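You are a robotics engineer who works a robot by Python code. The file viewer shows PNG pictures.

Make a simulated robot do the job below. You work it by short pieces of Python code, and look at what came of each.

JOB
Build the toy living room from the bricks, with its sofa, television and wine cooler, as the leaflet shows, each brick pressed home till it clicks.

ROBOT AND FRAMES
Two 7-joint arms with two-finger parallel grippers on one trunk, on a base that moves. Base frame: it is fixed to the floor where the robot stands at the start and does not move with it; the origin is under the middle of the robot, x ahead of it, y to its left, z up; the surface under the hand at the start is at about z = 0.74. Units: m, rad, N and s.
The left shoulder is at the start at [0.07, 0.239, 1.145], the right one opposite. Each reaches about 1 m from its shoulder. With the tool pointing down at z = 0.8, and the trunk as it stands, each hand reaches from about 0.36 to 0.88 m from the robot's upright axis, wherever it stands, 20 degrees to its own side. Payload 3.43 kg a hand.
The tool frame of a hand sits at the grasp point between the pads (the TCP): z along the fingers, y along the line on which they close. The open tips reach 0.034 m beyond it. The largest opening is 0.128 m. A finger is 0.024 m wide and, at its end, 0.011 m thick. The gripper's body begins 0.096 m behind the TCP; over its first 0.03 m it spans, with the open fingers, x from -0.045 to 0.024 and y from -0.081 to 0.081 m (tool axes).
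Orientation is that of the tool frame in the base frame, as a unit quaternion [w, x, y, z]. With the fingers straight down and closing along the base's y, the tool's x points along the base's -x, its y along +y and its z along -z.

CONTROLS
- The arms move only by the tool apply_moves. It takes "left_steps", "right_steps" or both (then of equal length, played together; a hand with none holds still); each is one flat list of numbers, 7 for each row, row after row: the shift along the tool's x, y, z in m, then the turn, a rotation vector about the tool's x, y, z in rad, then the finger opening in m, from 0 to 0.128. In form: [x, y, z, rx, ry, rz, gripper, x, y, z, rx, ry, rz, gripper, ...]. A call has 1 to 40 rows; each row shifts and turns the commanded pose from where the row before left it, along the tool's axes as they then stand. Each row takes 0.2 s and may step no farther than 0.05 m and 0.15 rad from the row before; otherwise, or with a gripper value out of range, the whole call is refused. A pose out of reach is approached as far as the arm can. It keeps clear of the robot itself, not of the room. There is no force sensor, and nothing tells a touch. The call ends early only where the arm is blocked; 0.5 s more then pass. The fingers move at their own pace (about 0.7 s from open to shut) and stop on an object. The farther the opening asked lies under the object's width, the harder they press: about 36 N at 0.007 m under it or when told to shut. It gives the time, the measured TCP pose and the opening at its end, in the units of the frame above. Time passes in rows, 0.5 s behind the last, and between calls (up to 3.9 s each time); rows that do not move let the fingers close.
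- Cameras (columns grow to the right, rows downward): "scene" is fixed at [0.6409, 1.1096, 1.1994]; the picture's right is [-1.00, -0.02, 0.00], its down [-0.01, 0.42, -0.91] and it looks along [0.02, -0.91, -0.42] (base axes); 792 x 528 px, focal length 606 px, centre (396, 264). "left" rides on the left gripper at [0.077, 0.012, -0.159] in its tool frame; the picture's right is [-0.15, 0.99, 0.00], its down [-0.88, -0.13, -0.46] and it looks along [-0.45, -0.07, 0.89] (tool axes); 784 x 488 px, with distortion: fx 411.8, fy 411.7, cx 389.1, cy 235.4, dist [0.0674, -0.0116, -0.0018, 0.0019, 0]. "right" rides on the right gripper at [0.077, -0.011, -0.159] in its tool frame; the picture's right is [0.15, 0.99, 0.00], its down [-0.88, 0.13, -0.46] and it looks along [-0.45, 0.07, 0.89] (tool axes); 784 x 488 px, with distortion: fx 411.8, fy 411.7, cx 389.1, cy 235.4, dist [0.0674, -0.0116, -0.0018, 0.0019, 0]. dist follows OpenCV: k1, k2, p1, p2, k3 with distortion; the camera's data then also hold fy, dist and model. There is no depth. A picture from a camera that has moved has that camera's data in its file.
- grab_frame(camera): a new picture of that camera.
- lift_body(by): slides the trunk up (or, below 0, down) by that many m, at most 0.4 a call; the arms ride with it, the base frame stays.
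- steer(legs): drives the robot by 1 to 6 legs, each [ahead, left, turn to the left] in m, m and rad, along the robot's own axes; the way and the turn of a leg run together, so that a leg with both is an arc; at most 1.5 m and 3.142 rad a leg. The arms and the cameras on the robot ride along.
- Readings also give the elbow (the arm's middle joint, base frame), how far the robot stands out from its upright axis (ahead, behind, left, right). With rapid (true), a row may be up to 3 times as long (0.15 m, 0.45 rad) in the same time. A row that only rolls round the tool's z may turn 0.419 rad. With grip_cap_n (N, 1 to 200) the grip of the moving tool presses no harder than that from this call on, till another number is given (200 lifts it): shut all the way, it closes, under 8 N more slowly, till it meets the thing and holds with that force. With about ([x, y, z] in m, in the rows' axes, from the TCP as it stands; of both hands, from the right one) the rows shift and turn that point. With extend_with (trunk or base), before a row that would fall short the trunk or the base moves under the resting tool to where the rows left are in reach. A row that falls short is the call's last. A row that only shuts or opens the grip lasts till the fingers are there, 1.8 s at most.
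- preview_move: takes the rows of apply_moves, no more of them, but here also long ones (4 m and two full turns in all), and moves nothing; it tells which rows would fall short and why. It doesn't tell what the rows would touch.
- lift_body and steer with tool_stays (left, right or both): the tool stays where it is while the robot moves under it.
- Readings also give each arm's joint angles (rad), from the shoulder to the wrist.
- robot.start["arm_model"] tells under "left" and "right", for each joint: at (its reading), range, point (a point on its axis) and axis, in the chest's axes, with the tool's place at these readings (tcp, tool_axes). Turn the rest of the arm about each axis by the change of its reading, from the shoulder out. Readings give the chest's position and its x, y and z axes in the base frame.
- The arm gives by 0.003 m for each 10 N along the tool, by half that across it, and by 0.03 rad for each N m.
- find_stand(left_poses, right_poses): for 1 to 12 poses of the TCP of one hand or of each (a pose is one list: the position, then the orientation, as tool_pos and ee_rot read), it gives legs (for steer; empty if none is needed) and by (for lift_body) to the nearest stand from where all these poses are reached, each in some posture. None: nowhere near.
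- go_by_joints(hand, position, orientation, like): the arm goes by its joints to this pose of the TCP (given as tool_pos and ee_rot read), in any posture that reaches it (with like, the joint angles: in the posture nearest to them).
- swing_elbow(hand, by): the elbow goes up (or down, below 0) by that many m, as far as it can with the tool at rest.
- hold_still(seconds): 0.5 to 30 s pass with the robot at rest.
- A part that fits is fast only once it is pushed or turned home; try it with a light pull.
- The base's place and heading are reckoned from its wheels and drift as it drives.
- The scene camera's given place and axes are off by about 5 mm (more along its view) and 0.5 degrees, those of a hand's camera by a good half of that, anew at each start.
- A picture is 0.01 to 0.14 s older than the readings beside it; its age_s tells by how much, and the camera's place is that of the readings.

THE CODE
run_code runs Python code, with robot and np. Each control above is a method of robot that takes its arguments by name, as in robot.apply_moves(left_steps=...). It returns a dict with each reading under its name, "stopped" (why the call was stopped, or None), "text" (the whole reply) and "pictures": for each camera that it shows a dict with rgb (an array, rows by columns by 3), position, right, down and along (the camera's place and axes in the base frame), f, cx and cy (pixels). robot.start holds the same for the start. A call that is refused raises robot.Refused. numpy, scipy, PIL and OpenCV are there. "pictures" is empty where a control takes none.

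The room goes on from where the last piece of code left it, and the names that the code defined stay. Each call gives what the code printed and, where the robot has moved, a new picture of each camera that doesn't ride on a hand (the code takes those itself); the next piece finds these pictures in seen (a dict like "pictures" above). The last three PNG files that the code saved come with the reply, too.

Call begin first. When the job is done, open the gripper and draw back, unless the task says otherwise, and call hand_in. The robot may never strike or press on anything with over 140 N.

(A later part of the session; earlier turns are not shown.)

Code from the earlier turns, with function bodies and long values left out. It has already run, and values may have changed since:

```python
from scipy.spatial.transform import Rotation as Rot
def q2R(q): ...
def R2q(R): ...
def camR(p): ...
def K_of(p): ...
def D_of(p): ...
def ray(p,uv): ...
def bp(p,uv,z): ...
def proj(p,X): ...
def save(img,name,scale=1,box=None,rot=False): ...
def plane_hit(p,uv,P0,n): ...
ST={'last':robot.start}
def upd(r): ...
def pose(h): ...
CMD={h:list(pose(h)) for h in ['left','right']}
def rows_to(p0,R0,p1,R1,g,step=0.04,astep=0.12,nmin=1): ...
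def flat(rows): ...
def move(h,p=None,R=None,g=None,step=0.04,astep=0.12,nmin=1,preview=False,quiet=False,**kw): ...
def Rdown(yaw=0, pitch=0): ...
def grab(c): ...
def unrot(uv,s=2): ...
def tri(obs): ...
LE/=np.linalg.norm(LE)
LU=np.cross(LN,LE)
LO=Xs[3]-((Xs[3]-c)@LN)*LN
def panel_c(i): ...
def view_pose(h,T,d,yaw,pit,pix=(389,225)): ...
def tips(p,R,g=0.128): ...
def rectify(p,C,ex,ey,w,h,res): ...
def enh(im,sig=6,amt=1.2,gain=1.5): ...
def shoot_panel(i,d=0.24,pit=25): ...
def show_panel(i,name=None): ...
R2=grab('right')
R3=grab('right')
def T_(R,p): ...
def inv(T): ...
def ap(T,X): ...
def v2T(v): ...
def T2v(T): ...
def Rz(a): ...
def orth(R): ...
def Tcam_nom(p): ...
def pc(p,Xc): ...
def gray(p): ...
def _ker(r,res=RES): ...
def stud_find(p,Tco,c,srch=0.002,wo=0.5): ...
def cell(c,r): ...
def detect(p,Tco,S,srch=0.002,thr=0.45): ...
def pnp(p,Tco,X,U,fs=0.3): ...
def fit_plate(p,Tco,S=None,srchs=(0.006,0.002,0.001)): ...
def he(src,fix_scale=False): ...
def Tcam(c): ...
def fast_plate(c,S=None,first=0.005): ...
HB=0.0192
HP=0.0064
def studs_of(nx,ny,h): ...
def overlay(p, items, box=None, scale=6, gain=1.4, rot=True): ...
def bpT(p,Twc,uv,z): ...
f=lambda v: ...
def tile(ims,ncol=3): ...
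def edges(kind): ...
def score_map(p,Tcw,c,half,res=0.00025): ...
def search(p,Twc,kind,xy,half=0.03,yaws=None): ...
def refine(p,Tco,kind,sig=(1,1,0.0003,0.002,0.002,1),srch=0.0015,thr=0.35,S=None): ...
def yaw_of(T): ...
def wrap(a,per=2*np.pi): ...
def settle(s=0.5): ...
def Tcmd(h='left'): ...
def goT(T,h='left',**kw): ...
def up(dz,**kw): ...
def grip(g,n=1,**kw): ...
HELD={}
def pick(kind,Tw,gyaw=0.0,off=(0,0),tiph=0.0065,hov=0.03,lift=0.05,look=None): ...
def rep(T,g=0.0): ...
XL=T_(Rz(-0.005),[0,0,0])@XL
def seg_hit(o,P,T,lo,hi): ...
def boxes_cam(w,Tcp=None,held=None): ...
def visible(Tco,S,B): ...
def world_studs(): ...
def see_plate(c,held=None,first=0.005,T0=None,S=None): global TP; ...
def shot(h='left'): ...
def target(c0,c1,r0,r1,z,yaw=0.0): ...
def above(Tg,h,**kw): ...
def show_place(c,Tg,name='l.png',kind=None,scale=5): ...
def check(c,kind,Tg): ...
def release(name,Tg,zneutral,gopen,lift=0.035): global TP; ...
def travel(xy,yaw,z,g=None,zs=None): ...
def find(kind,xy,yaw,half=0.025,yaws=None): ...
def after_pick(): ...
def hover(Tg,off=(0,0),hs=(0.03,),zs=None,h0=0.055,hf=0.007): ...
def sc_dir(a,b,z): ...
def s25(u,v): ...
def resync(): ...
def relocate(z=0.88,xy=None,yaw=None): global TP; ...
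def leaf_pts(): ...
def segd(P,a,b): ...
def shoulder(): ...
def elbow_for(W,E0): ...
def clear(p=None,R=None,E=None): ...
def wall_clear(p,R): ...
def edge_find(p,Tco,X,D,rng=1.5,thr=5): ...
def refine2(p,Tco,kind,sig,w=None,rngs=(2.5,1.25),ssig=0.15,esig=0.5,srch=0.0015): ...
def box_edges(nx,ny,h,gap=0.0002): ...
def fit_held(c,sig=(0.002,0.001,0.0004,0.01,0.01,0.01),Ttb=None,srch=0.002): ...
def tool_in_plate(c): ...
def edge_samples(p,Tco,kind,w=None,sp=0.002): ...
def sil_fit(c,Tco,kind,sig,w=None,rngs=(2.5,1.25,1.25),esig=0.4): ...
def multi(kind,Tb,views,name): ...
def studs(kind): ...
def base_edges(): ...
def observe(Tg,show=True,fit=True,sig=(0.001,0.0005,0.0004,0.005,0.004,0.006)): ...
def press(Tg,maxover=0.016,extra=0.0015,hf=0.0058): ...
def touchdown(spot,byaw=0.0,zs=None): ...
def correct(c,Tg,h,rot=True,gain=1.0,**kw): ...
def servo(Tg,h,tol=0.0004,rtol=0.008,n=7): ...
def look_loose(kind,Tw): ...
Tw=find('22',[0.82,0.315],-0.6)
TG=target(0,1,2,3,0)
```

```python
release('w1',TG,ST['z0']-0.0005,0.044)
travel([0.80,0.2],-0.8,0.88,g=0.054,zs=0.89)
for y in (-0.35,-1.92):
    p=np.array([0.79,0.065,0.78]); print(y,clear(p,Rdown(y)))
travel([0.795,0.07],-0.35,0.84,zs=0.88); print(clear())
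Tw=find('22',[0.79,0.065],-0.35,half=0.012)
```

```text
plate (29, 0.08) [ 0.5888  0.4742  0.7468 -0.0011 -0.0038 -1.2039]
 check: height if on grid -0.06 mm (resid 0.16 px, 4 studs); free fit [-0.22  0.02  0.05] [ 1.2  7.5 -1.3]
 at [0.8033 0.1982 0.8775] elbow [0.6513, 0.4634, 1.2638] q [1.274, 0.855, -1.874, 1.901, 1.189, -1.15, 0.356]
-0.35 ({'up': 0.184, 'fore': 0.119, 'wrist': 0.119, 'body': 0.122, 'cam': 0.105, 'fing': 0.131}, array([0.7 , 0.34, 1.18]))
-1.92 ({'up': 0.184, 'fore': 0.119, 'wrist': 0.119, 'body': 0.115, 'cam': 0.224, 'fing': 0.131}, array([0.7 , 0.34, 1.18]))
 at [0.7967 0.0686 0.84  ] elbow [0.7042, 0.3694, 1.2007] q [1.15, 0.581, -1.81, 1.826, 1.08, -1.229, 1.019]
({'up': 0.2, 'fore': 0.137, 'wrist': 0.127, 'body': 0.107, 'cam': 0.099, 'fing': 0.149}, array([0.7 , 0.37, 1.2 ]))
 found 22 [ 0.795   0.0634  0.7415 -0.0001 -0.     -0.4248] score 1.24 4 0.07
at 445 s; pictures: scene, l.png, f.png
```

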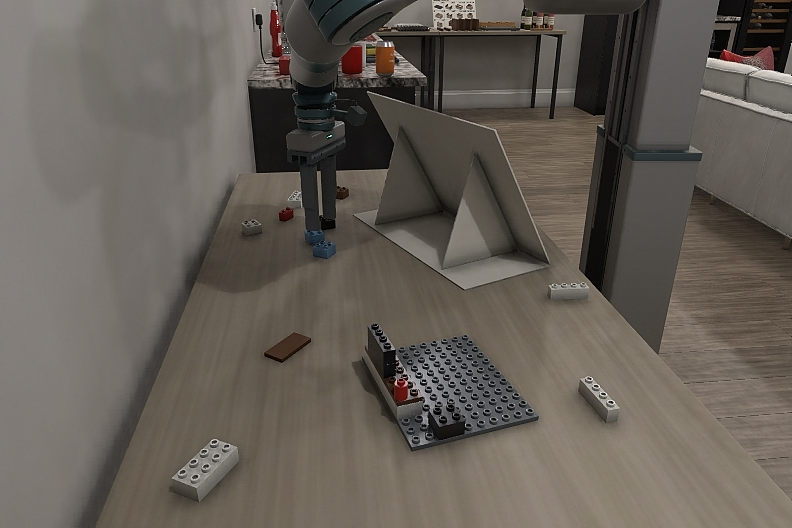

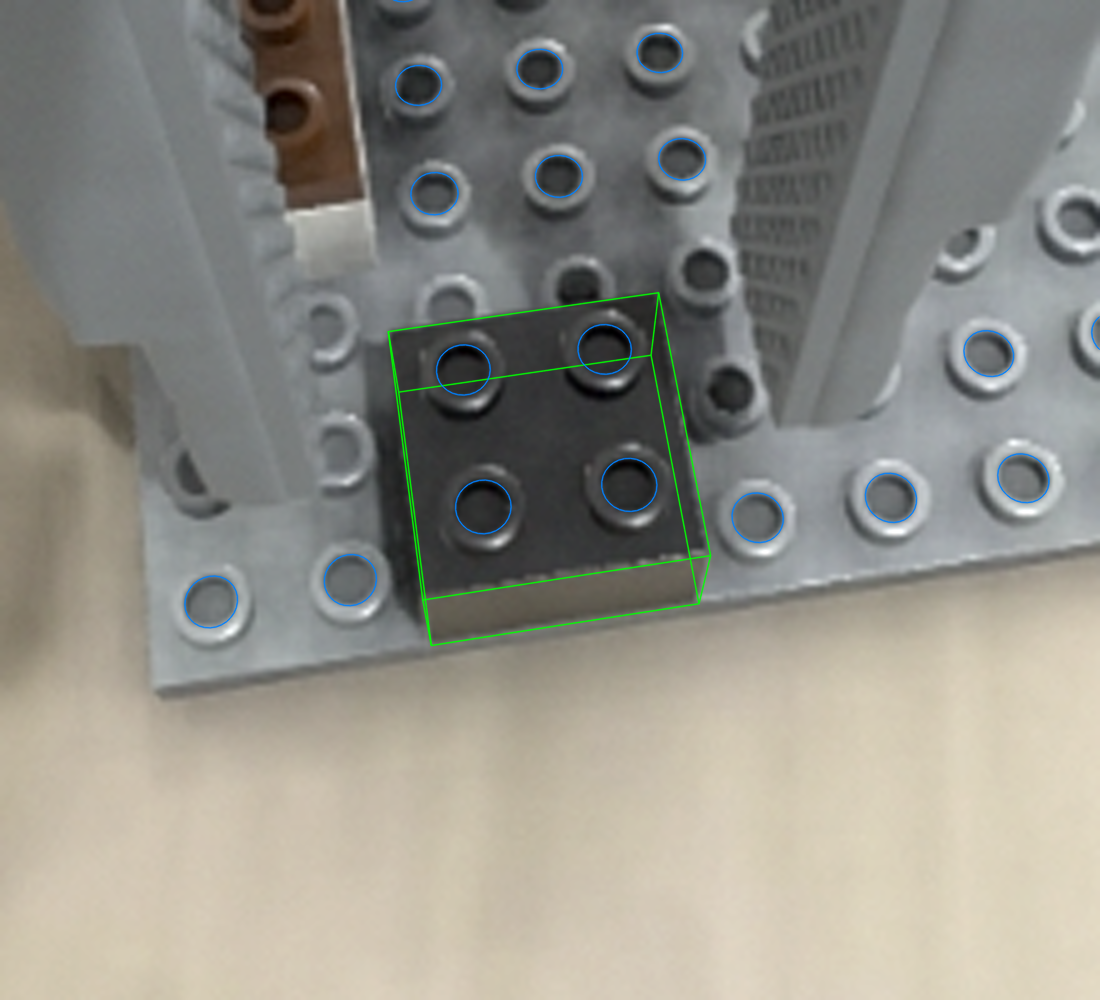

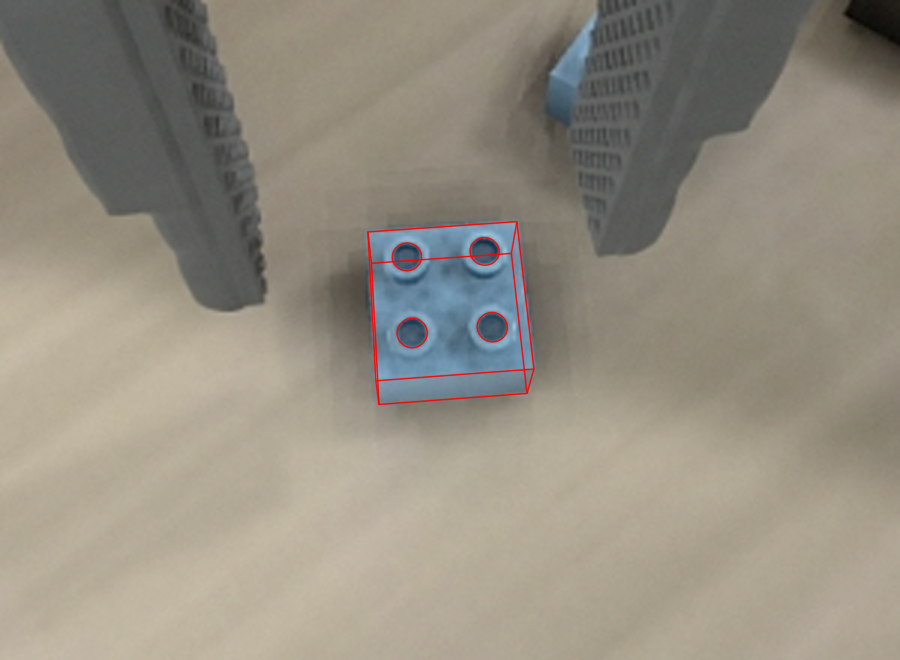

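```python
pick('22',Tw,tiph=0.007); after_pick()
travel([0.79,0.36],-0.4,0.88,zs=0.87)
touchdown((0.0,0.13),byaw=np.pi,zs=0.88)
TG=target(0,1,2,3,HB,np.pi)
c,E=hover(TG,hs=(0.016,),zs=0.88,h0=0.045,hf=0.0058)
ok=press(TG,maxover=0.012)
if ok: release('w2',TG,ST['z0']-0.0005,0.044)
```

```text
tool in brick [-0.8  5.4 65.7] yaw 0.0732 4 0.1
 tool in brick [ 0.7 -0.3 29.1] yaw 0.0053 4 0.18
 tool in brick [-0.3  0.3 10.8] yaw -0.0014 4 0.15
 tool in brick [0.4 0.8 7.1] 4
 width 0.0304 0.0304
 held (array([ 0.06, -0.17, 40.71]), array([ 0.3, -0.4,  9.5])) 4 [0.05 0.06 0.08 0.23] [0.88 0.86 0.83 0.92]
 held (array([ 0.02, -0.16, 40.81]), array([-0.2, -0.3,  9.6])) 4 [0.08 0.02 0.12 0.25] [0.88 0.84 0.82 0.91]
 at [0.7916 0.359  0.8789] elbow [0.5576, 0.5341, 1.2901] q [1.225, 1.133, -1.82, 1.799, 1.262, -1.066, 0.367]
 at [0.7115 0.5233 0.7942] elbow [0.4801, 0.563, 1.2769] q [0.976, 1.292, -1.796, 1.524, 1.391, -0.771, 2.269]
 err mm [-0.54 -2.38 12.19] mrad [-1. -4. -2.] | studs 0 0.0 plate 47 0.11 | in tool [ 0.02 -0.16 40.81] cmdz 0.7944
 err mm [ 0.12 -0.76  3.43] mrad [3. 4. 6.] | studs 0 0.0 plate 38 0.12 | in tool [ 0.02 -0.16 40.81] cmdz 0.7852
 err mm [-0.34  0.25 -0.2 ] mrad [-0.  1.  9.] | studs 0 0.0 plate 37 0.11 | in tool [ 0.02 -0.16 40.81] cmdz 0.7789
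 err mm [-0.35  0.23 -0.21] mrad [-0.  1.  9.] | studs 0 0.0 plate 37 0.12 | in tool [ 0.02 -0.16 40.81] cmdz 0.7774
 silh  (array([-0.01, -0.13, 40.6 ]), array([-0.7, -0.8,  8.3])) 43 0.14 0.04
 studs (array([ 0.11, -0.08, 40.6 ]), array([-0.7, -0.8,  6.5])) [0.02 0.08 0.09 0.1 ] [0.93 0.8  0.84 0.77]
 at [0.5921 0.5615 0.8515] elbow [0.3754, 0.5881, 1.3466] q [0.892, 1.593, -1.77, 1.768, 1.363, -0.71, 2.21]
 err mm [-0.08 -2.23 44.33] mrad [ 5. -2.  1.] | studs 4 0.15 plate 39 0.18 | in tool [ 0.11 -0.09 40.6 ] cmdz 0.8507
 err mm [-0.04 -0.45 15.86] mrad [-6. -7.  1.] | studs 4 0.18 plate 37 0.2 | in tool [ 0.12 -0.1  40.6 ] cmdz 0.8224
 err mm [-0.31  0.12  5.45] mrad [-3.  1.  1.] | studs 4 0.16 plate 37 0.21 | in tool [ 0.12 -0.1  40.6 ] cmdz 0.8124
 err mm [0.03 0.06 3.51] mrad [-4.  1. -1.] | studs 4 0.17 plate 36 0.21 | in tool [ 0.11 -0.1  40.6 ] cmdz 0.8084
 err mm [0.03 0.03 2.03] mrad [-4.  1. -1.] | studs 4 0.16 plate 36 0.24 | in tool [ 0.11 -0.1  40.6 ] cmdz 0.8049
 err mm [0.05 0.02 0.22] mrad [-2. -0. -0.] | studs 4 0.16 plate 37 0.23 | in tool [ 0.11 -0.1  40.6 ] cmdz 0.8024
 err mm [0.05 0.03 0.2 ] mrad [-2. -1. -0.] | studs 4 0.17 plate 37 0.22 | in tool [ 0.11 -0.1  40.6 ] cmdz 0.8009
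 plate (42, 0.21) [ 0.5881  0.474   0.7469 -0.0042 -0.0018 -1.2025]
 check: height if on grid 0.28 mm (resid 0.07 px, 4 studs); free fit [-0.05 -0.09  0.43] [-3.5 -0.2 -0.1]
at 482 s; pictures: scene, h.png, l.png
```

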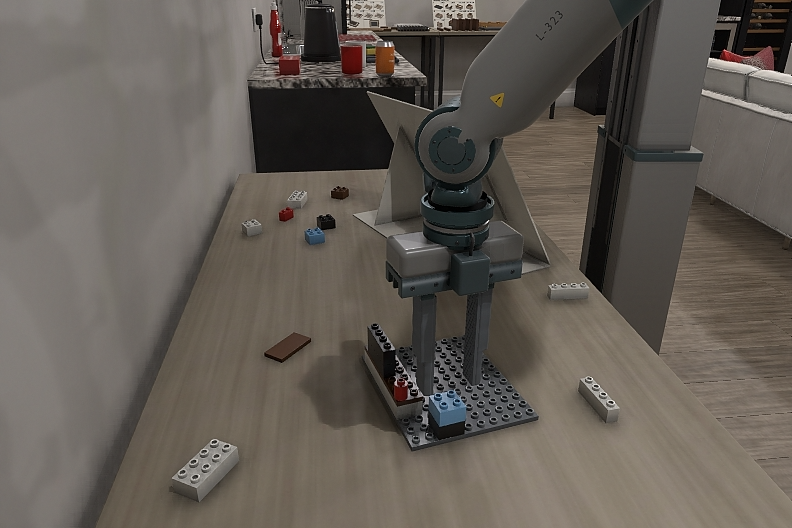

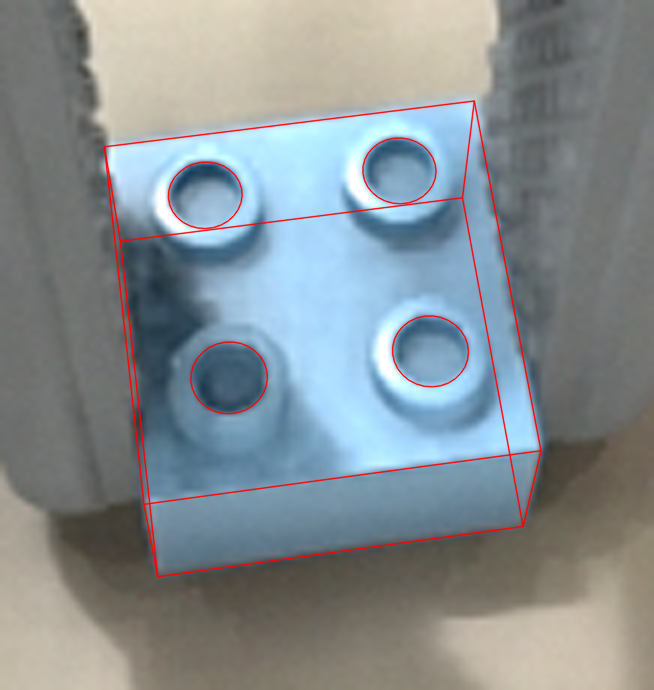

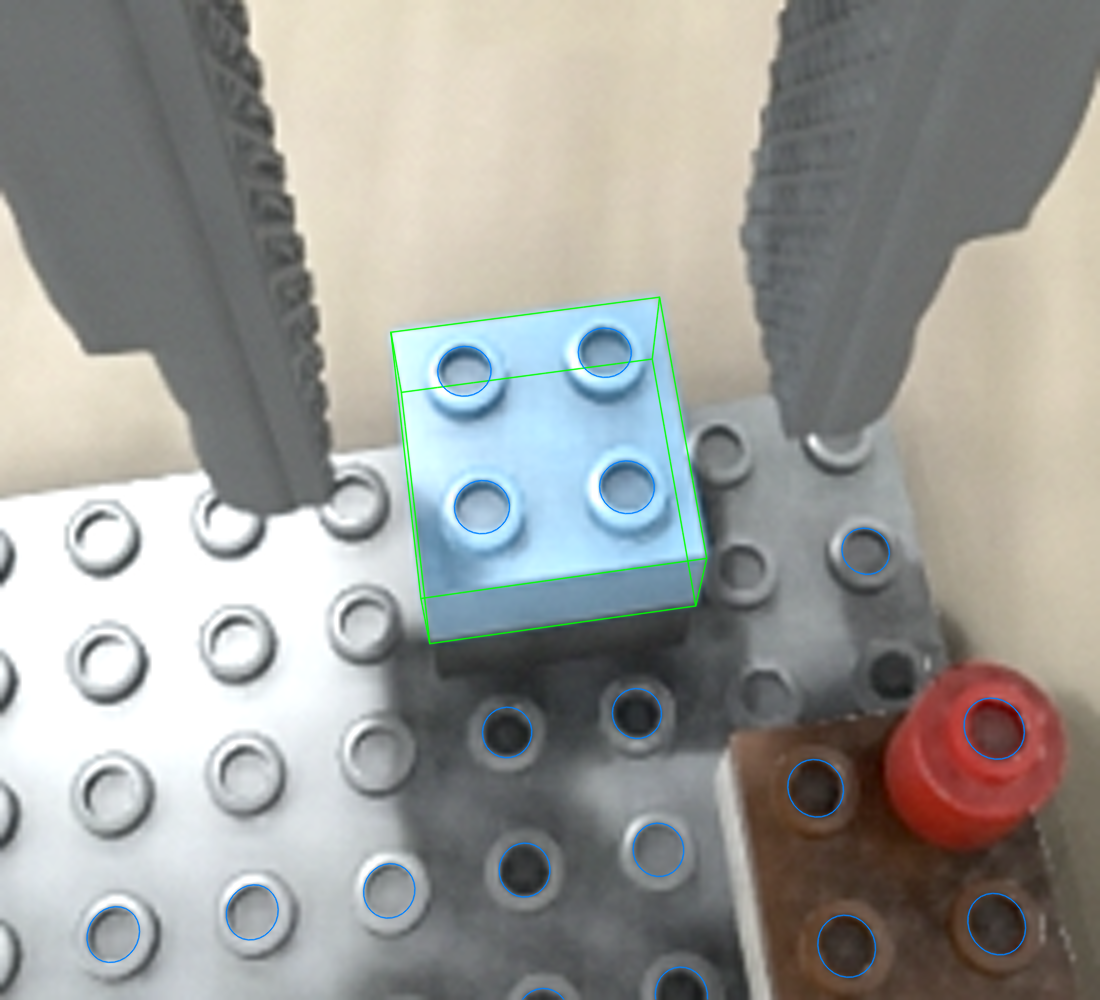

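```python
travel([0.78,0.36],-0.6,0.90,g=0.054,zs=0.90)
print(clear(np.array([0.826,-0.003,0.78]),Rdown(-1.25)))
travel([0.828,0.0],-1.25,0.84,zs=0.89); print(clear())
Tw=find('22',[0.826,-0.003],-1.25,half=0.012)
print(clear(np.r_[Tw[:2,3],0.78],Rdown(yaw_of(Tw))))
```

```text
at [0.7819 0.3585 0.8998] elbow [0.5352, 0.5451, 1.2814] q [1.122, 1.178, -1.644, 1.862, 1.243, -1.164, 0.157]
({'up': 0.144, 'fore': 0.115, 'wrist': 0.115, 'body': 0.09, 'cam': 0.175, 'fing': 0.098}, array([0.7 , 0.29, 1.14]))
 at [ 0.829  -0.0011  0.8397] elbow [0.7239, 0.303, 1.1817] q [1.122, 0.414, -1.733, 1.662, 1.114, -1.283, 0.098]
({'up': 0.181, 'fore': 0.13, 'wrist': 0.119, 'body': 0.091, 'cam': 0.17, 'fing': 0.115}, array([0.72, 0.3 , 1.18]))
 found 22 [ 0.8226 -0.0019  0.7405 -0.      0.0002 -1.1005] score 1.23 4 0.07
({'up': 0.173, 'fore': 0.113, 'wrist': 0.113, 'body': 0.093, 'cam': 0.161, 'fing': 0.096}, array([0.73, 0.28, 1.17]))
at 492 s; pictures: scene, f.png
```

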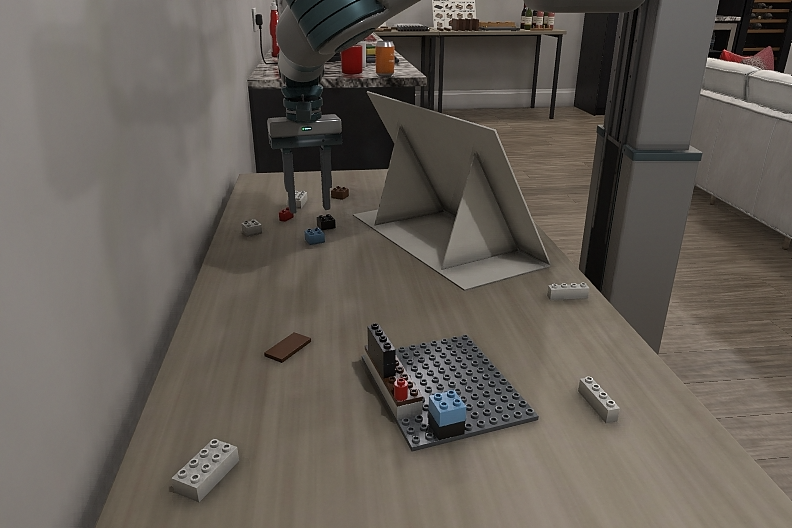

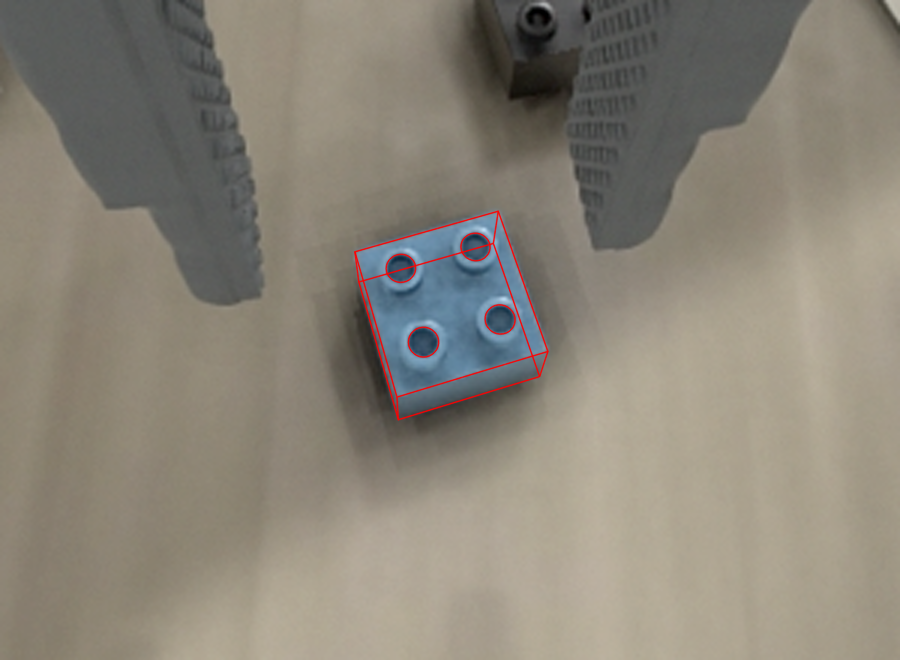

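```python
pick('22',Tw,tiph=0.007); after_pick()
travel([0.79,0.36],-1.1,0.88,zs=0.87)
touchdown((0.0,0.13),byaw=0,zs=0.88)
TG=target(0,1,2,3,2*HB,np.pi/2)
c,E=hover(TG,hs=(0.016,),zs=0.885,h0=0.04,hf=0.0058)
ok=press(TG,maxover=0.012)
if ok: release('w3',TG,ST['z0']-0.0005,0.044)
```

```text
tool in brick [ 2.2  6.1 65.8] yaw -0.1466 4 0.07
 tool in brick [ 0.1  0.6 30.5] yaw -0.0028 4 0.08
 tool in brick [-0.6  0.3 11.8] yaw -0.0045 4 0.05
 tool in brick [0.6 0.2 6.5] 4
 width 0.0301 0.0301
 held (array([ 0.24, -0.25, 40.16]), array([ 1.1, -1. ,  6.7])) 4 [0.24 0.09 0.07 0.17] [0.81 0.96 0.95 0.9 ]
 held (array([ 0.2 , -0.25, 40.24]), array([ 1. , -0.9,  6.9])) 4 [0.26 0.09 0.07 0.21] [0.85 0.95 0.95 0.91]
 at [0.7907 0.3603 0.8796] elbow [0.5466, 0.5381, 1.2766] q [1.168, 1.143, -1.738, 1.806, 1.251, -1.101, -0.344]
 at [0.7125 0.5225 0.7937] elbow [0.4806, 0.5669, 1.2775] q [1.005, 1.293, -1.831, 1.527, 1.403, -0.763, -0.869]
 err mm [ 0.68  1.93 12.45] mrad [-0. -2.  4.] | studs 0 0.0 plate 67 0.16 | in tool [ 0.2  -0.25 40.24] cmdz 0.7938
 err mm [-0.29 -0.22  3.22] mrad [-1. -1. -5.] | studs 0 0.0 plate 66 0.13 | in tool [ 0.2  -0.25 40.24] cmdz 0.7843
 err mm [-0.35 -0.31 -0.27] mrad [ 2.  2. -4.] | studs 0 0.0 plate 57 0.17 | in tool [ 0.2  -0.25 40.24] cmdz 0.7783
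 err mm [-0.35 -0.29 -0.28] mrad [ 3.  2. -4.] | studs 0 0.0 plate 57 0.15 | in tool [ 0.2  -0.25 40.24] cmdz 0.7768
 silh  (array([ 0.09, -0.27, 39.96]), array([ 3.7, -3.4,  5.3])) 44 0.22 0.03
 studs (array([ 0.27, -0.3 , 39.97]), array([ 3.7, -3.4,  1.6])) [0.09 0.1  0.14 0.16] [0.99 1.01 0.97 0.82]
 at [0.592  0.5625 0.8636] elbow [0.3648, 0.5901, 1.3516] q [0.906, 1.623, -1.749, 1.803, 1.367, -0.747, 0.628]
 err mm [ 1.82 -0.12 38.95] mrad [-5. -0. -1.] | studs 4 0.16 plate 86 0.18 | in tool [ 0.29 -0.25 39.97] cmdz 0.8643
 err mm [-0.45  0.24 15.75] mrad [ 2. -1. -1.] | studs 4 0.17 plate 86 0.15 | in tool [ 0.29 -0.25 39.97] cmdz 0.8414
 err mm [0.16 0.25 5.97] mrad [ 2. -2. -1.] | studs 4 0.14 plate 86 0.15 | in tool [ 0.29 -0.25 39.97] cmdz 0.8314
 err mm [1.06 0.01 4.25] mrad [ 3. -1. -1.] | studs 4 0.24 plate 84 0.18 | in tool [ 0.28 -0.21 39.97] cmdz 0.8269
 not engaged, again
 err mm [0.96 0.19 6.58] mrad [ 2. -2. -1.] | studs 4 0.17 plate 84 0.15 | in tool [ 0.28 -0.25 39.97] cmdz 0.8322
 err mm [-0.45 -0.24  5.78] mrad [ 2. -2. -1.] | studs 4 0.16 plate 85 0.17 | in tool [ 0.29 -0.25 39.97] cmdz 0.8315
 err mm [-0.54  0.06  7.05] mrad [ 2. -2. -1.] | studs 4 0.13 plate 86 0.16 | in tool [ 0.29 -0.24 39.97] cmdz 0.8328
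 err mm [0.02 0.11 5.57] mrad [ 2. -2. -1.] | studs 4 0.23 plate 86 0.18 | in tool [ 0.28 -0.2  39.97] cmdz 0.8315
 err mm [0.12 0.08 3.28] mrad [ 2. -2. -1.] | studs 4 0.24 plate 85 0.16 | in tool [ 0.29 -0.21 39.97] cmdz 0.8274
 err mm [0.08 0.07 1.17] mrad [ 5. -4. -0.] | studs 4 0.27 plate 81 0.12 | in tool [ 0.29 -0.22 39.97] cmdz 0.8239
 err mm [0.09 0.06 0.29] mrad [ 4. -2.  0.] | studs 4 0.21 plate 81 0.13 | in tool [ 0.29 -0.21 39.97] cmdz 0.8214
 err mm [0.1  0.03 0.22] mrad [ 4. -0.  0.] | studs 4 0.25 plate 81 0.12 | in tool [ 0.29 -0.2  39.97] cmdz 0.8199
 plate (87, 0.19) [ 0.5884  0.4744  0.7469  0.0007 -0.0033 -1.205 ]
 check: height if on grid 0.17 mm (resid 0.19 px, 4 studs); free fit [0.01 0.19 0.22] [ 3.6 -0.8 -0.8]
at 532 s; pictures: scene, h.png, l.png
```

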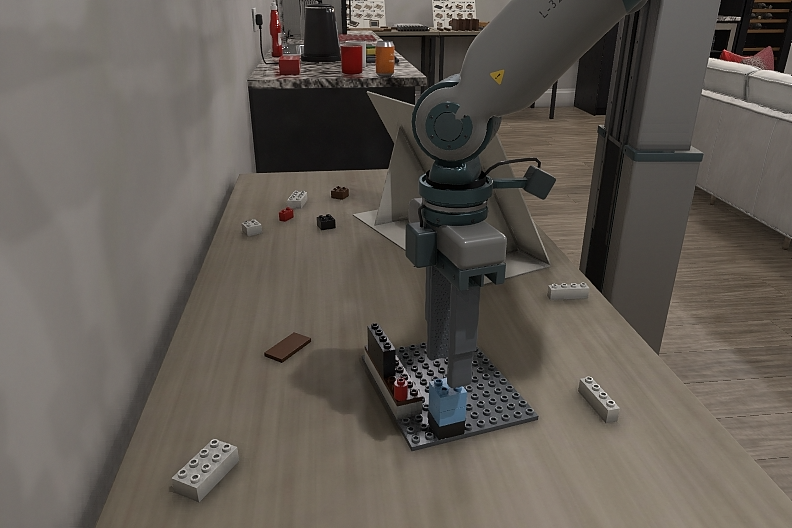

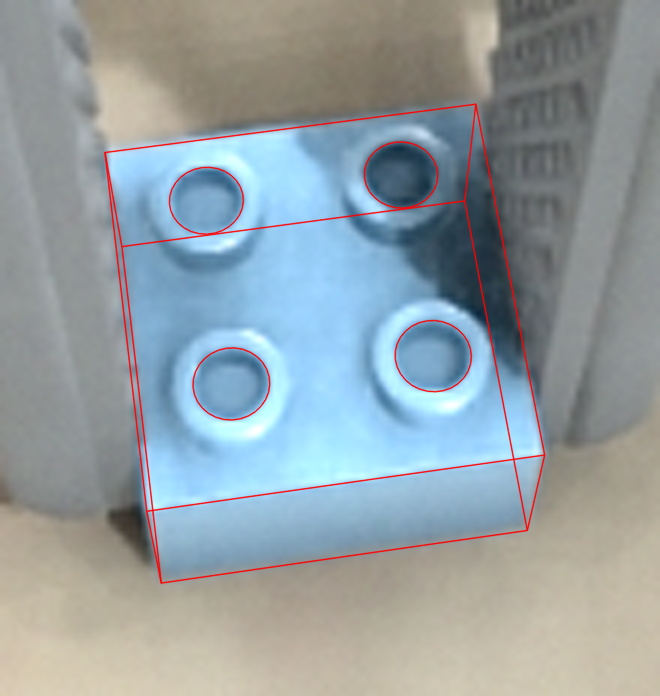

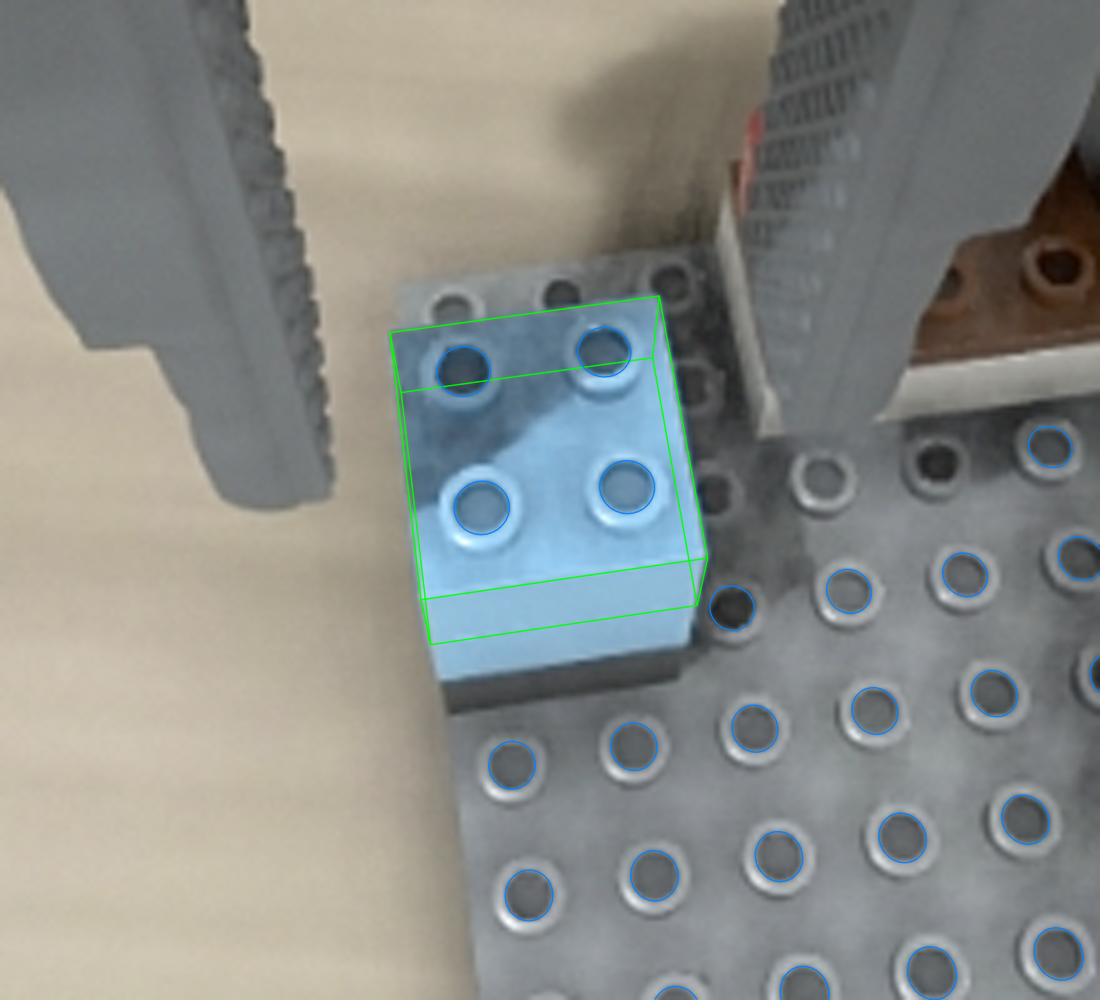

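```python
travel([0.78,0.36],-0.6,0.90,g=0.052,zs=0.90)
travel([0.85,0.03],-1.3,0.88,zs=0.90); print(clear())
r=upd(robot.swing_elbow(hand='left',by=0.10)); print(r['stopped'],clear())
travel([0.835,-0.06],-1.3,0.86,zs=0.88); print(clear())
Tw=find('22',[0.81,-0.08],-1.3,half=0.012)
for k in (0,1,-1): print(yaw_of(Tw)+k*np.pi/2,clear(np.r_[Tw[:2,3],0.78],Rdown(yaw_of(Tw)+k*np.pi/2)))
save(shot()['rgb'],'l.png',1.5,rot=True)
```

```text
at [0.7815 0.3593 0.8999] elbow [0.5301, 0.5438, 1.2733] q [1.084, 1.187, -1.581, 1.866, 1.244, -1.187, 0.14]
 at [0.8505 0.0276 0.8809] elbow [0.7255, 0.332, 1.2045] q [1.164, 0.482, -1.662, 1.7, 1.166, -1.351, -0.024]
({'up': 0.198, 'fore': 0.176, 'wrist': 0.152, 'body': 0.122, 'cam': 0.21, 'fing': 0.161}, array([0.73, 0.33, 1.2 ]))
None ({'up': 0.252, 'fore': 0.174, 'wrist': 0.151, 'body': 0.121, 'cam': 0.209, 'fing': 0.161}, array([0.77, 0.3 , 1.31]))
 at [ 0.836  -0.0622  0.8611] elbow [0.7824, 0.2202, 1.2793] q [1.412, 0.201, -2.105, 1.604, 1.365, -1.021, 0.199]
({'up': 0.235, 'fore': 0.114, 'wrist': 0.093, 'body': 0.063, 'cam': 0.149, 'fing': 0.099}, array([0.78, 0.22, 1.28]))
 found 22 [ 0.8093 -0.0819  0.7405  0.0002 -0.0001 -1.1235] score 1.13 4 0.23
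-1.1235094412299613 ({'up': 0.208, 'fore': 0.06, 'wrist': 0.06, 'body': 0.048, 'cam': 0.113, 'fing': 0.048}, array([0.77, 0.17, 1.24]))
0.44728688556493523 ({'up': 0.208, 'fore': 0.06, 'wrist': 0.06, 'body': 0.101, 'cam': 0.018, 'fing': 0.048}, array([0.77, 0.17, 1.24]))
-2.694305768024858 ({'up': 0.208, 'fore': 0.06, 'wrist': 0.06, 'body': 0.082, 'cam': 0.178, 'fing': 0.048}, array([0.77, 0.17, 1.24]))
at 544 s; pictures: scene, f.png, l.png
```

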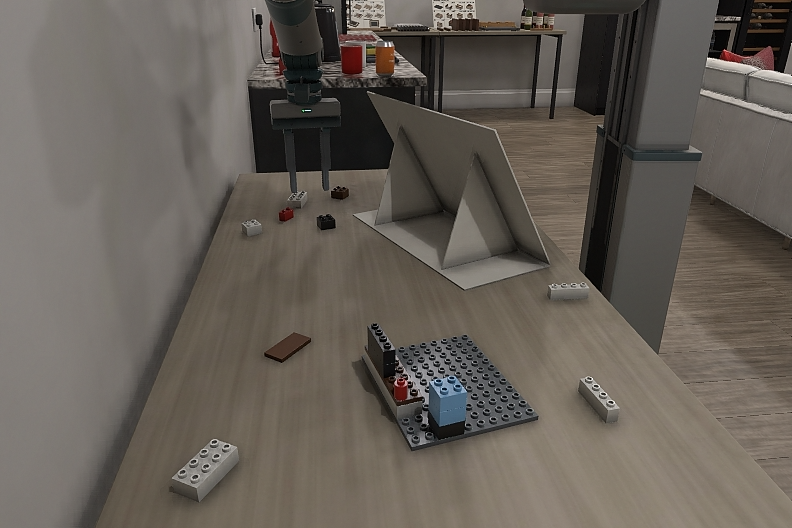

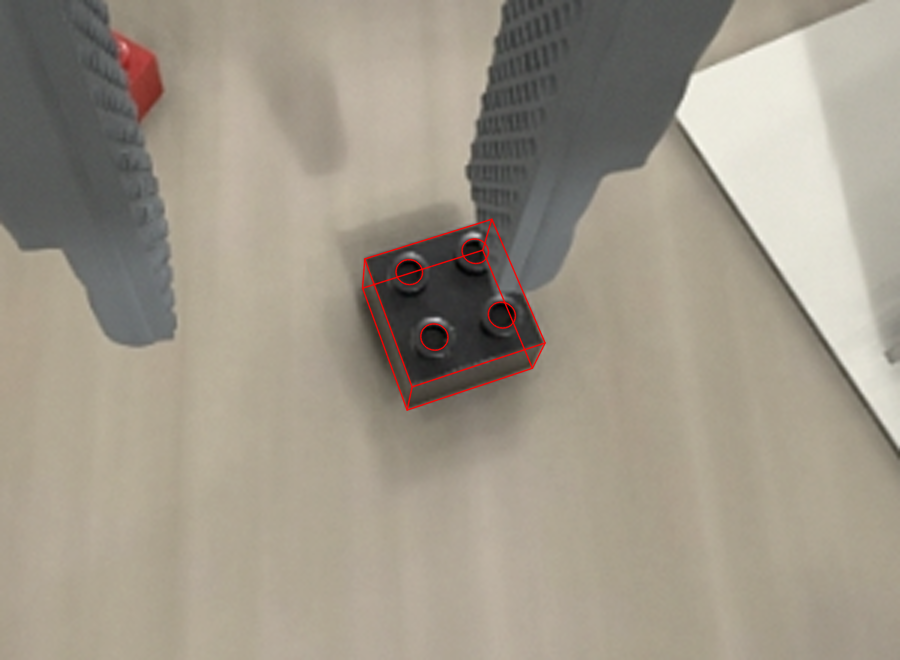

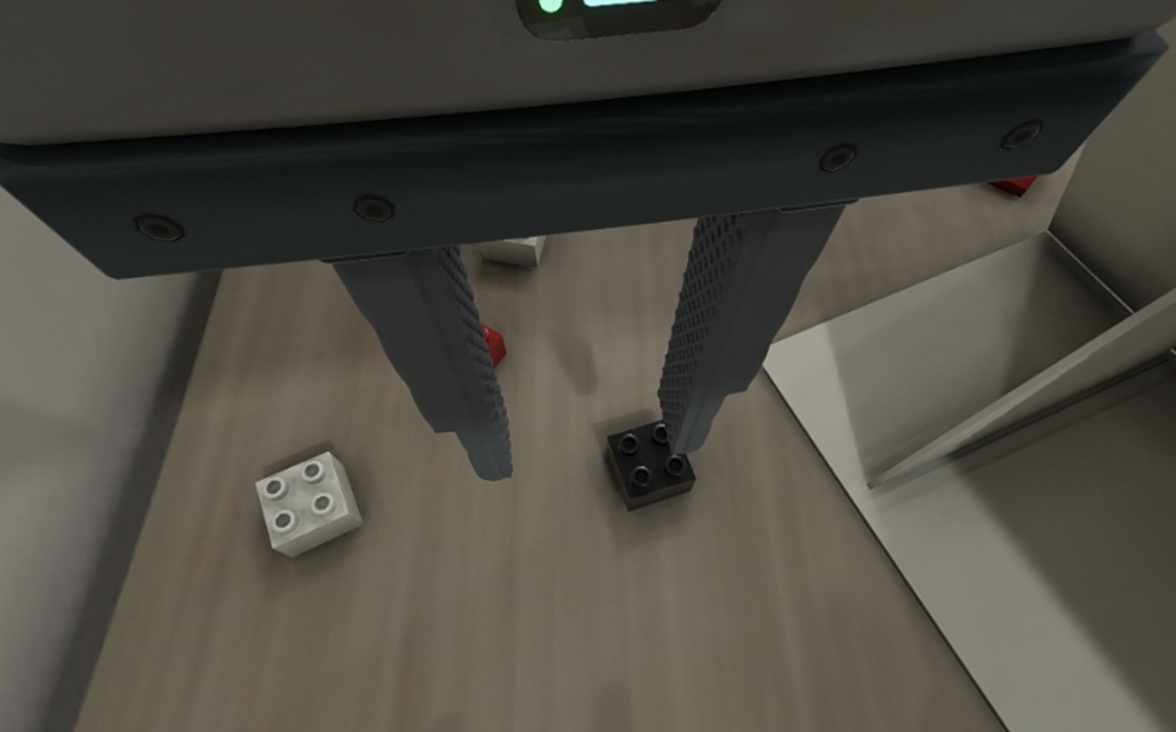

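```python
X,e=tri([(R3,unrot((525,507),1.5)),(R2,unrot((1037,427),1.5))]); print(X,e, LO+LE*0.212+LU*0.21)
mn=min(min(clear(np.r_[Tw[:2,3],z],Rdown(yaw_of(Tw)))[0].values()) for z in np.arange(0.78,0.9,0.01)); print(mn)
if mn>0.02 and np.linalg.norm(X-(LO+LE*0.212+LU*0.21))<0.025:
    travel(Tw[:2,3],yaw_of(Tw),0.83,zs=0.85)
    pick('22',Tw,tiph=0.007); after_pick()
    travel([0.84,0.05],-1.1,0.88,zs=0.83)
```

```text
[ 0.72742794 -0.17629512  1.00505325] [array([-0.4, -0.4]), array([0.4, 0.4])] [ 0.72626773 -0.18032134  1.01221718]
0.036
 at [ 0.8101 -0.0836  0.8312] elbow [0.7774, 0.2017, 1.258] q [1.354, 0.155, -2.114, 1.597, 1.299, -1.014, 0.454]
 tool in brick [ 1.9 -0.2 57.7] yaw 0.0045 4 0.11
 tool in brick [-0.2 -0.5 29.9] yaw -0.0035 4 0.11
 tool in brick [-0.3  0.9 10.6] yaw 0.0045 4 0.08
 tool in brick [ 1. -1.  7.] 4
 width 0.0304 0.0304
 held (array([ 0.83, -0.27, 40.38]), array([ 0.2, -1.7,  2.9])) 4 [0.09 0.04 0.13 0.08] [0.97 0.86 0.85 0.77]
 held (array([ 0.82, -0.29, 40.4 ]), array([ 0.4, -1.6,  2.7])) 4 [0.09 0.03 0.14 0.11] [0.96 0.88 0.85 0.74]
 at [0.8399 0.0493 0.8808] elbow [0.758, 0.3227, 1.3056] q [1.471, 0.443, -2.133, 1.756, 1.337, -0.997, 0.302]
at 556 s; pictures: scene, h.png
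```

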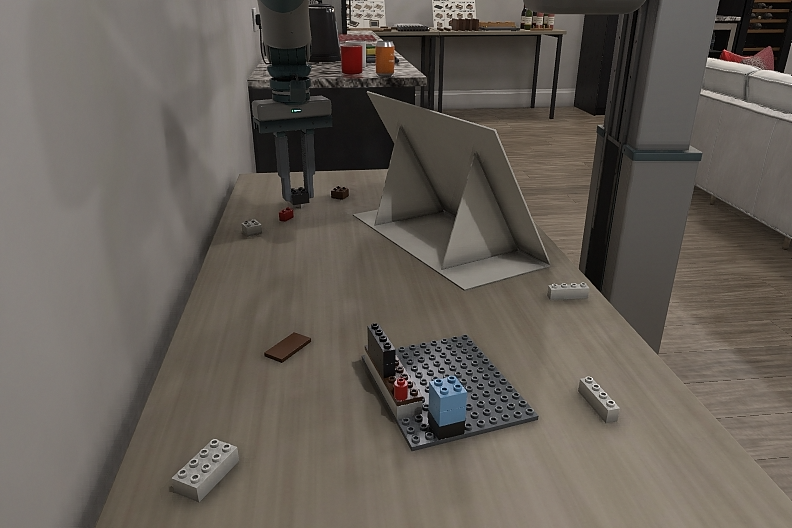

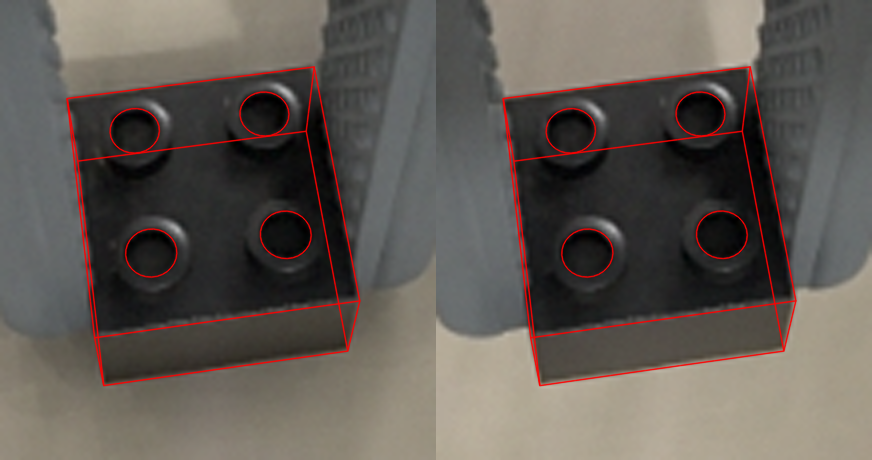

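```python
travel([0.79,0.36],-1.1,0.88,zs=0.88)
touchdown((0.0,0.13),byaw=0,zs=0.88)
TG=target(0,1,2,3,3*HB,np.pi/2)
c,E=hover(TG,hs=(0.016,),zs=0.89,h0=0.04,hf=0.0058)
ok=press(TG,maxover=0.012)
if ok: release('w4',TG,ST['z0']-0.0005,0.044)
```

```text
at [0.7917 0.3592 0.8814] elbow [0.5808, 0.5283, 1.324] q [1.487, 1.093, -2.164, 1.812, 1.335, -0.937, -0.297]
 at [0.7119 0.5231 0.7946] elbow [0.4994, 0.5607, 1.2953] q [1.192, 1.265, -2.091, 1.517, 1.463, -0.682, -0.873]
 err mm [-0.78  2.5  12.95] mrad [-0. -5. -0.] | studs 0 0.0 plate 61 0.11 | in tool [ 0.82 -0.29 40.4 ] cmdz 0.7939
 err mm [0.47 0.29 3.29] mrad [ 2.  3. -0.] | studs 0 0.0 plate 59 0.12 | in tool [ 0.82 -0.29 40.4 ] cmdz 0.784
 err mm [ 1.28 -0.55 -0.38] mrad [ 2.  1. -0.] | studs 0 0.0 plate 57 0.13 | in tool [ 0.82 -0.29 40.4 ] cmdz 0.7779
 err mm [ 1.3  -0.52 -0.41] mrad [ 1.  2. -0.] | studs 0 0.0 plate 57 0.15 | in tool [ 0.82 -0.29 40.4 ] cmdz 0.7764
 silh  (array([ 0.83, -0.17, 39.99]), array([ 1.6, -3.1,  1.4])) 44 0.24 0.18
 studs (array([ 1.  , -0.29, 39.99]), array([ 1.5, -3.1, -3.3])) [0.12 0.1  0.18 0.11] [0.9  0.84 0.86 0.7 ]
 at [0.5921 0.5616 0.8833] elbow [0.35, 0.5899, 1.3512] q [1.267, 1.66, -2.04, 1.831, 1.36, -0.822, 0.604]
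 err mm [ 1.95 -0.06 39.23] mrad [-1. -1. -4.] | studs 4 0.25 plate 87 0.15 | in tool [ 1.04 -0.05 39.99] cmdz 0.8835
 err mm [ 0.29 -0.07 16.49] mrad [-1.  1.  5.] | studs 4 0.27 plate 86 0.15 | in tool [ 1.04 -0.06 39.99] cmdz 0.8603
 err mm [ 1.   -0.19  5.66] mrad [-4. -6. -4.] | studs 4 0.27 plate 84 0.14 | in tool [ 1.02 -0.05 39.99] cmdz 0.8496
 err mm [-0.27  0.67  7.23] mrad [4. 0. 5.] | studs 4 0.27 plate 86 0.18 | in tool [ 1.02 -0.05 39.99] cmdz 0.8511
 err mm [ 0.19 -0.41  5.47] mrad [5. 0. 5.] | studs 4 0.29 plate 86 0.14 | in tool [ 1.03 -0.06 39.99] cmdz 0.8496
 err mm [-0.06  0.08  6.69] mrad [4. 0. 5.] | studs 4 0.29 plate 86 0.18 | in tool [ 1.02 -0.05 39.99] cmdz 0.8513
 err mm [ 0.15 -0.12  3.2 ] mrad [ 5. -1.  4.] | studs 4 0.31 plate 86 0.15 | in tool [ 1.02 -0.05 39.99] cmdz 0.8461
 err mm [ 0.21 -0.11  1.79] mrad [ 6. -0.  4.] | studs 4 0.29 plate 86 0.18 | in tool [ 1.02 -0.06 39.99] cmdz 0.8426
 err mm [ 0.21 -0.11 -0.03] mrad [ 5. -2.  4.] | studs 4 0.27 plate 86 0.18 | in tool [ 1.01 -0.05 39.99] cmdz 0.8401
 err mm [ 0.21 -0.13 -0.07] mrad [ 5. -2.  4.] | studs 4 0.32 plate 86 0.15 | in tool [ 1.01 -0.04 39.99] cmdz 0.8386
 plate (91, 0.14) [ 0.589   0.4743  0.747   0.0018  0.0004 -1.2023]
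 check: height if on grid 0.07 mm (resid 0.15 px, 4 studs); free fit [0.15 0.34 0.11] [12.9 -7.   1.6]
at 588 s; pictures: scene, h.png, l.png
```

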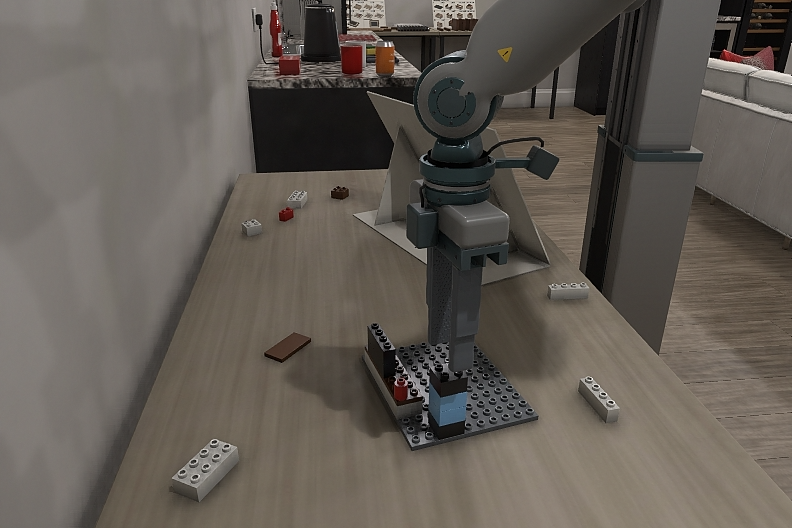

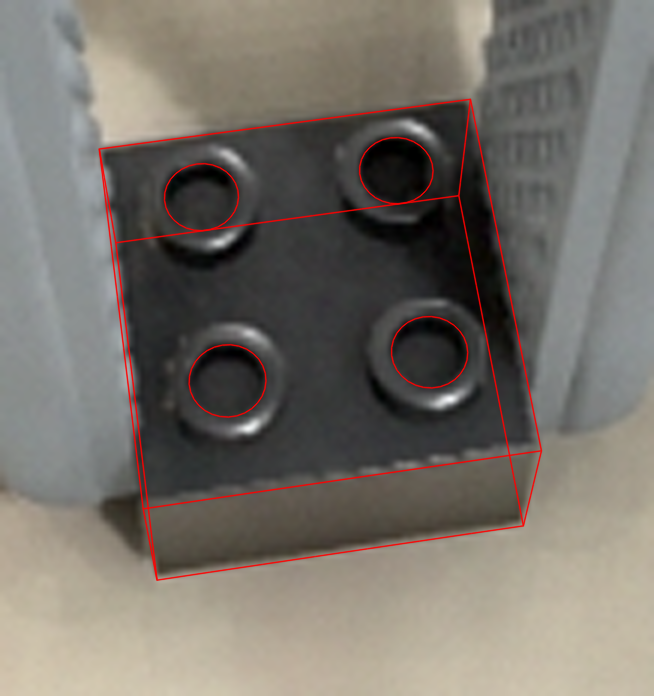

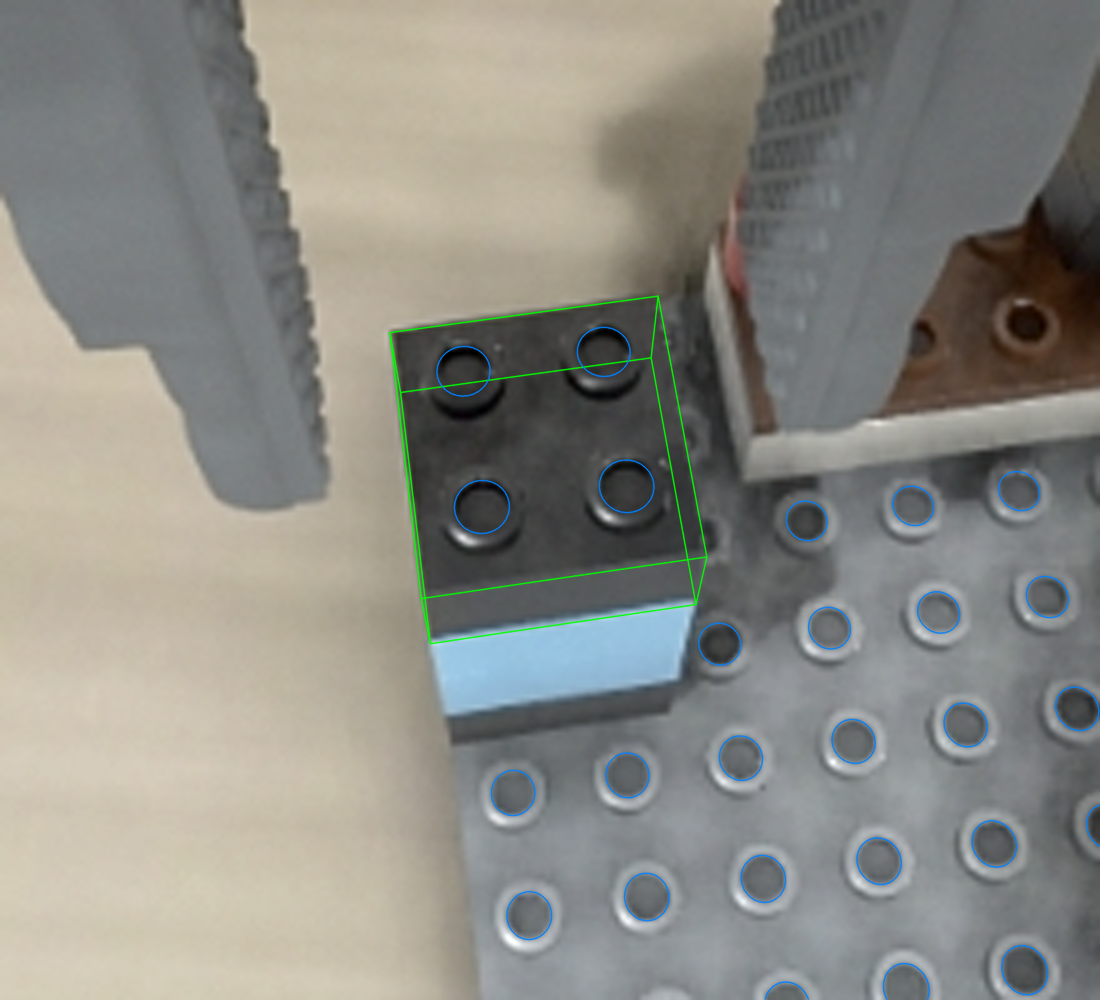

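```python
def creep(p1,yaw1,g=None,minc=0.022,chunk=0.06):
    p0=CMD['left'][0].copy(); p1=np.array(p1,float)
    y0=yaw_of(Tcmd())-np.pi; y0=ST['yaw']+wrap(y0-ST['yaw'])
    n=int(max(1,np.ceil(np.linalg.norm(p1-p0)/chunk),np.ceil(abs(yaw1-y0)/0.7)))
    for i in range(1,n+1):
        p=p0+(p1-p0)*i/n; y=y0+(yaw1-y0)*i/n; R=Rdown(y)
        d,E=clear(p,R); w=wall_clear(p,R)
        if min(d.values())<minc or min(w)<0.012: print('would be close',p.round(3),round(y,2),d,w); raise Exception('close')
        tx=move('left',p,R,g=g,astep=0.14,preview=True)
        if 'every row' not in tx: print(tx); raise Exception('reach')
        r=move('left',p,R,g=g,step=0.03,astep=0.14,quiet=True); ST['yaw']=y
        if r['stopped']: raise Exception('stopped')
    settle(); print(' at',pose('left')[0],clear(),wall_clear(*pose('left')),'q7',ST['last']['left_joint angles'][6])
def elbow_up(by=0.15):
    r=upd(robot.swing_elbow(hand='left',by=by)); print(' elbow',r['stopped'],r['left_elbow'])
travel([0.78,0.36],-1.0,0.91,g=0.054,zs=0.91)
travel([0.86,0.02],-1.5,0.90,zs=0.90); elbow_up(0.1)
creep([0.875,-0.22,0.88],-1.57); elbow_up(0.1)
c=shot(); Tw=find('22',[0.80,-0.277],-3.9,half=0.015)
save(c['rgb'],'l.png',1.5,rot=True)
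```

```text
at [0.7814 0.3578 0.9105] elbow [0.5494, 0.544, 1.3145] q [1.337, 1.175, -1.899, 1.88, 1.293, -1.087, -0.215]
 at [0.8618 0.017  0.9014] elbow [0.7541, 0.3148, 1.2655] q [1.342, 0.438, -1.864, 1.688, 1.304, -1.211, -0.173]
 elbow None [0.7836, 0.2566, 1.3692]
 at [ 0.876  -0.2211  0.8827] ({'up': 0.228, 'fore': 0.126, 'wrist': 0.096, 'body': 0.071, 'cam': 0.133, 'fing': 0.114}, array([0.77, 0.06, 1.29])) (0.105, 0.125) q7 -0.229
 elbow None [0.7606, -0.0051, 1.3537]
 found 22 [ 0.8129 -0.2892  0.7411  0.0001  0.0006  2.7457] score 0.38 2 0.18
at 604 s; pictures: scene, f.png, l.png
```

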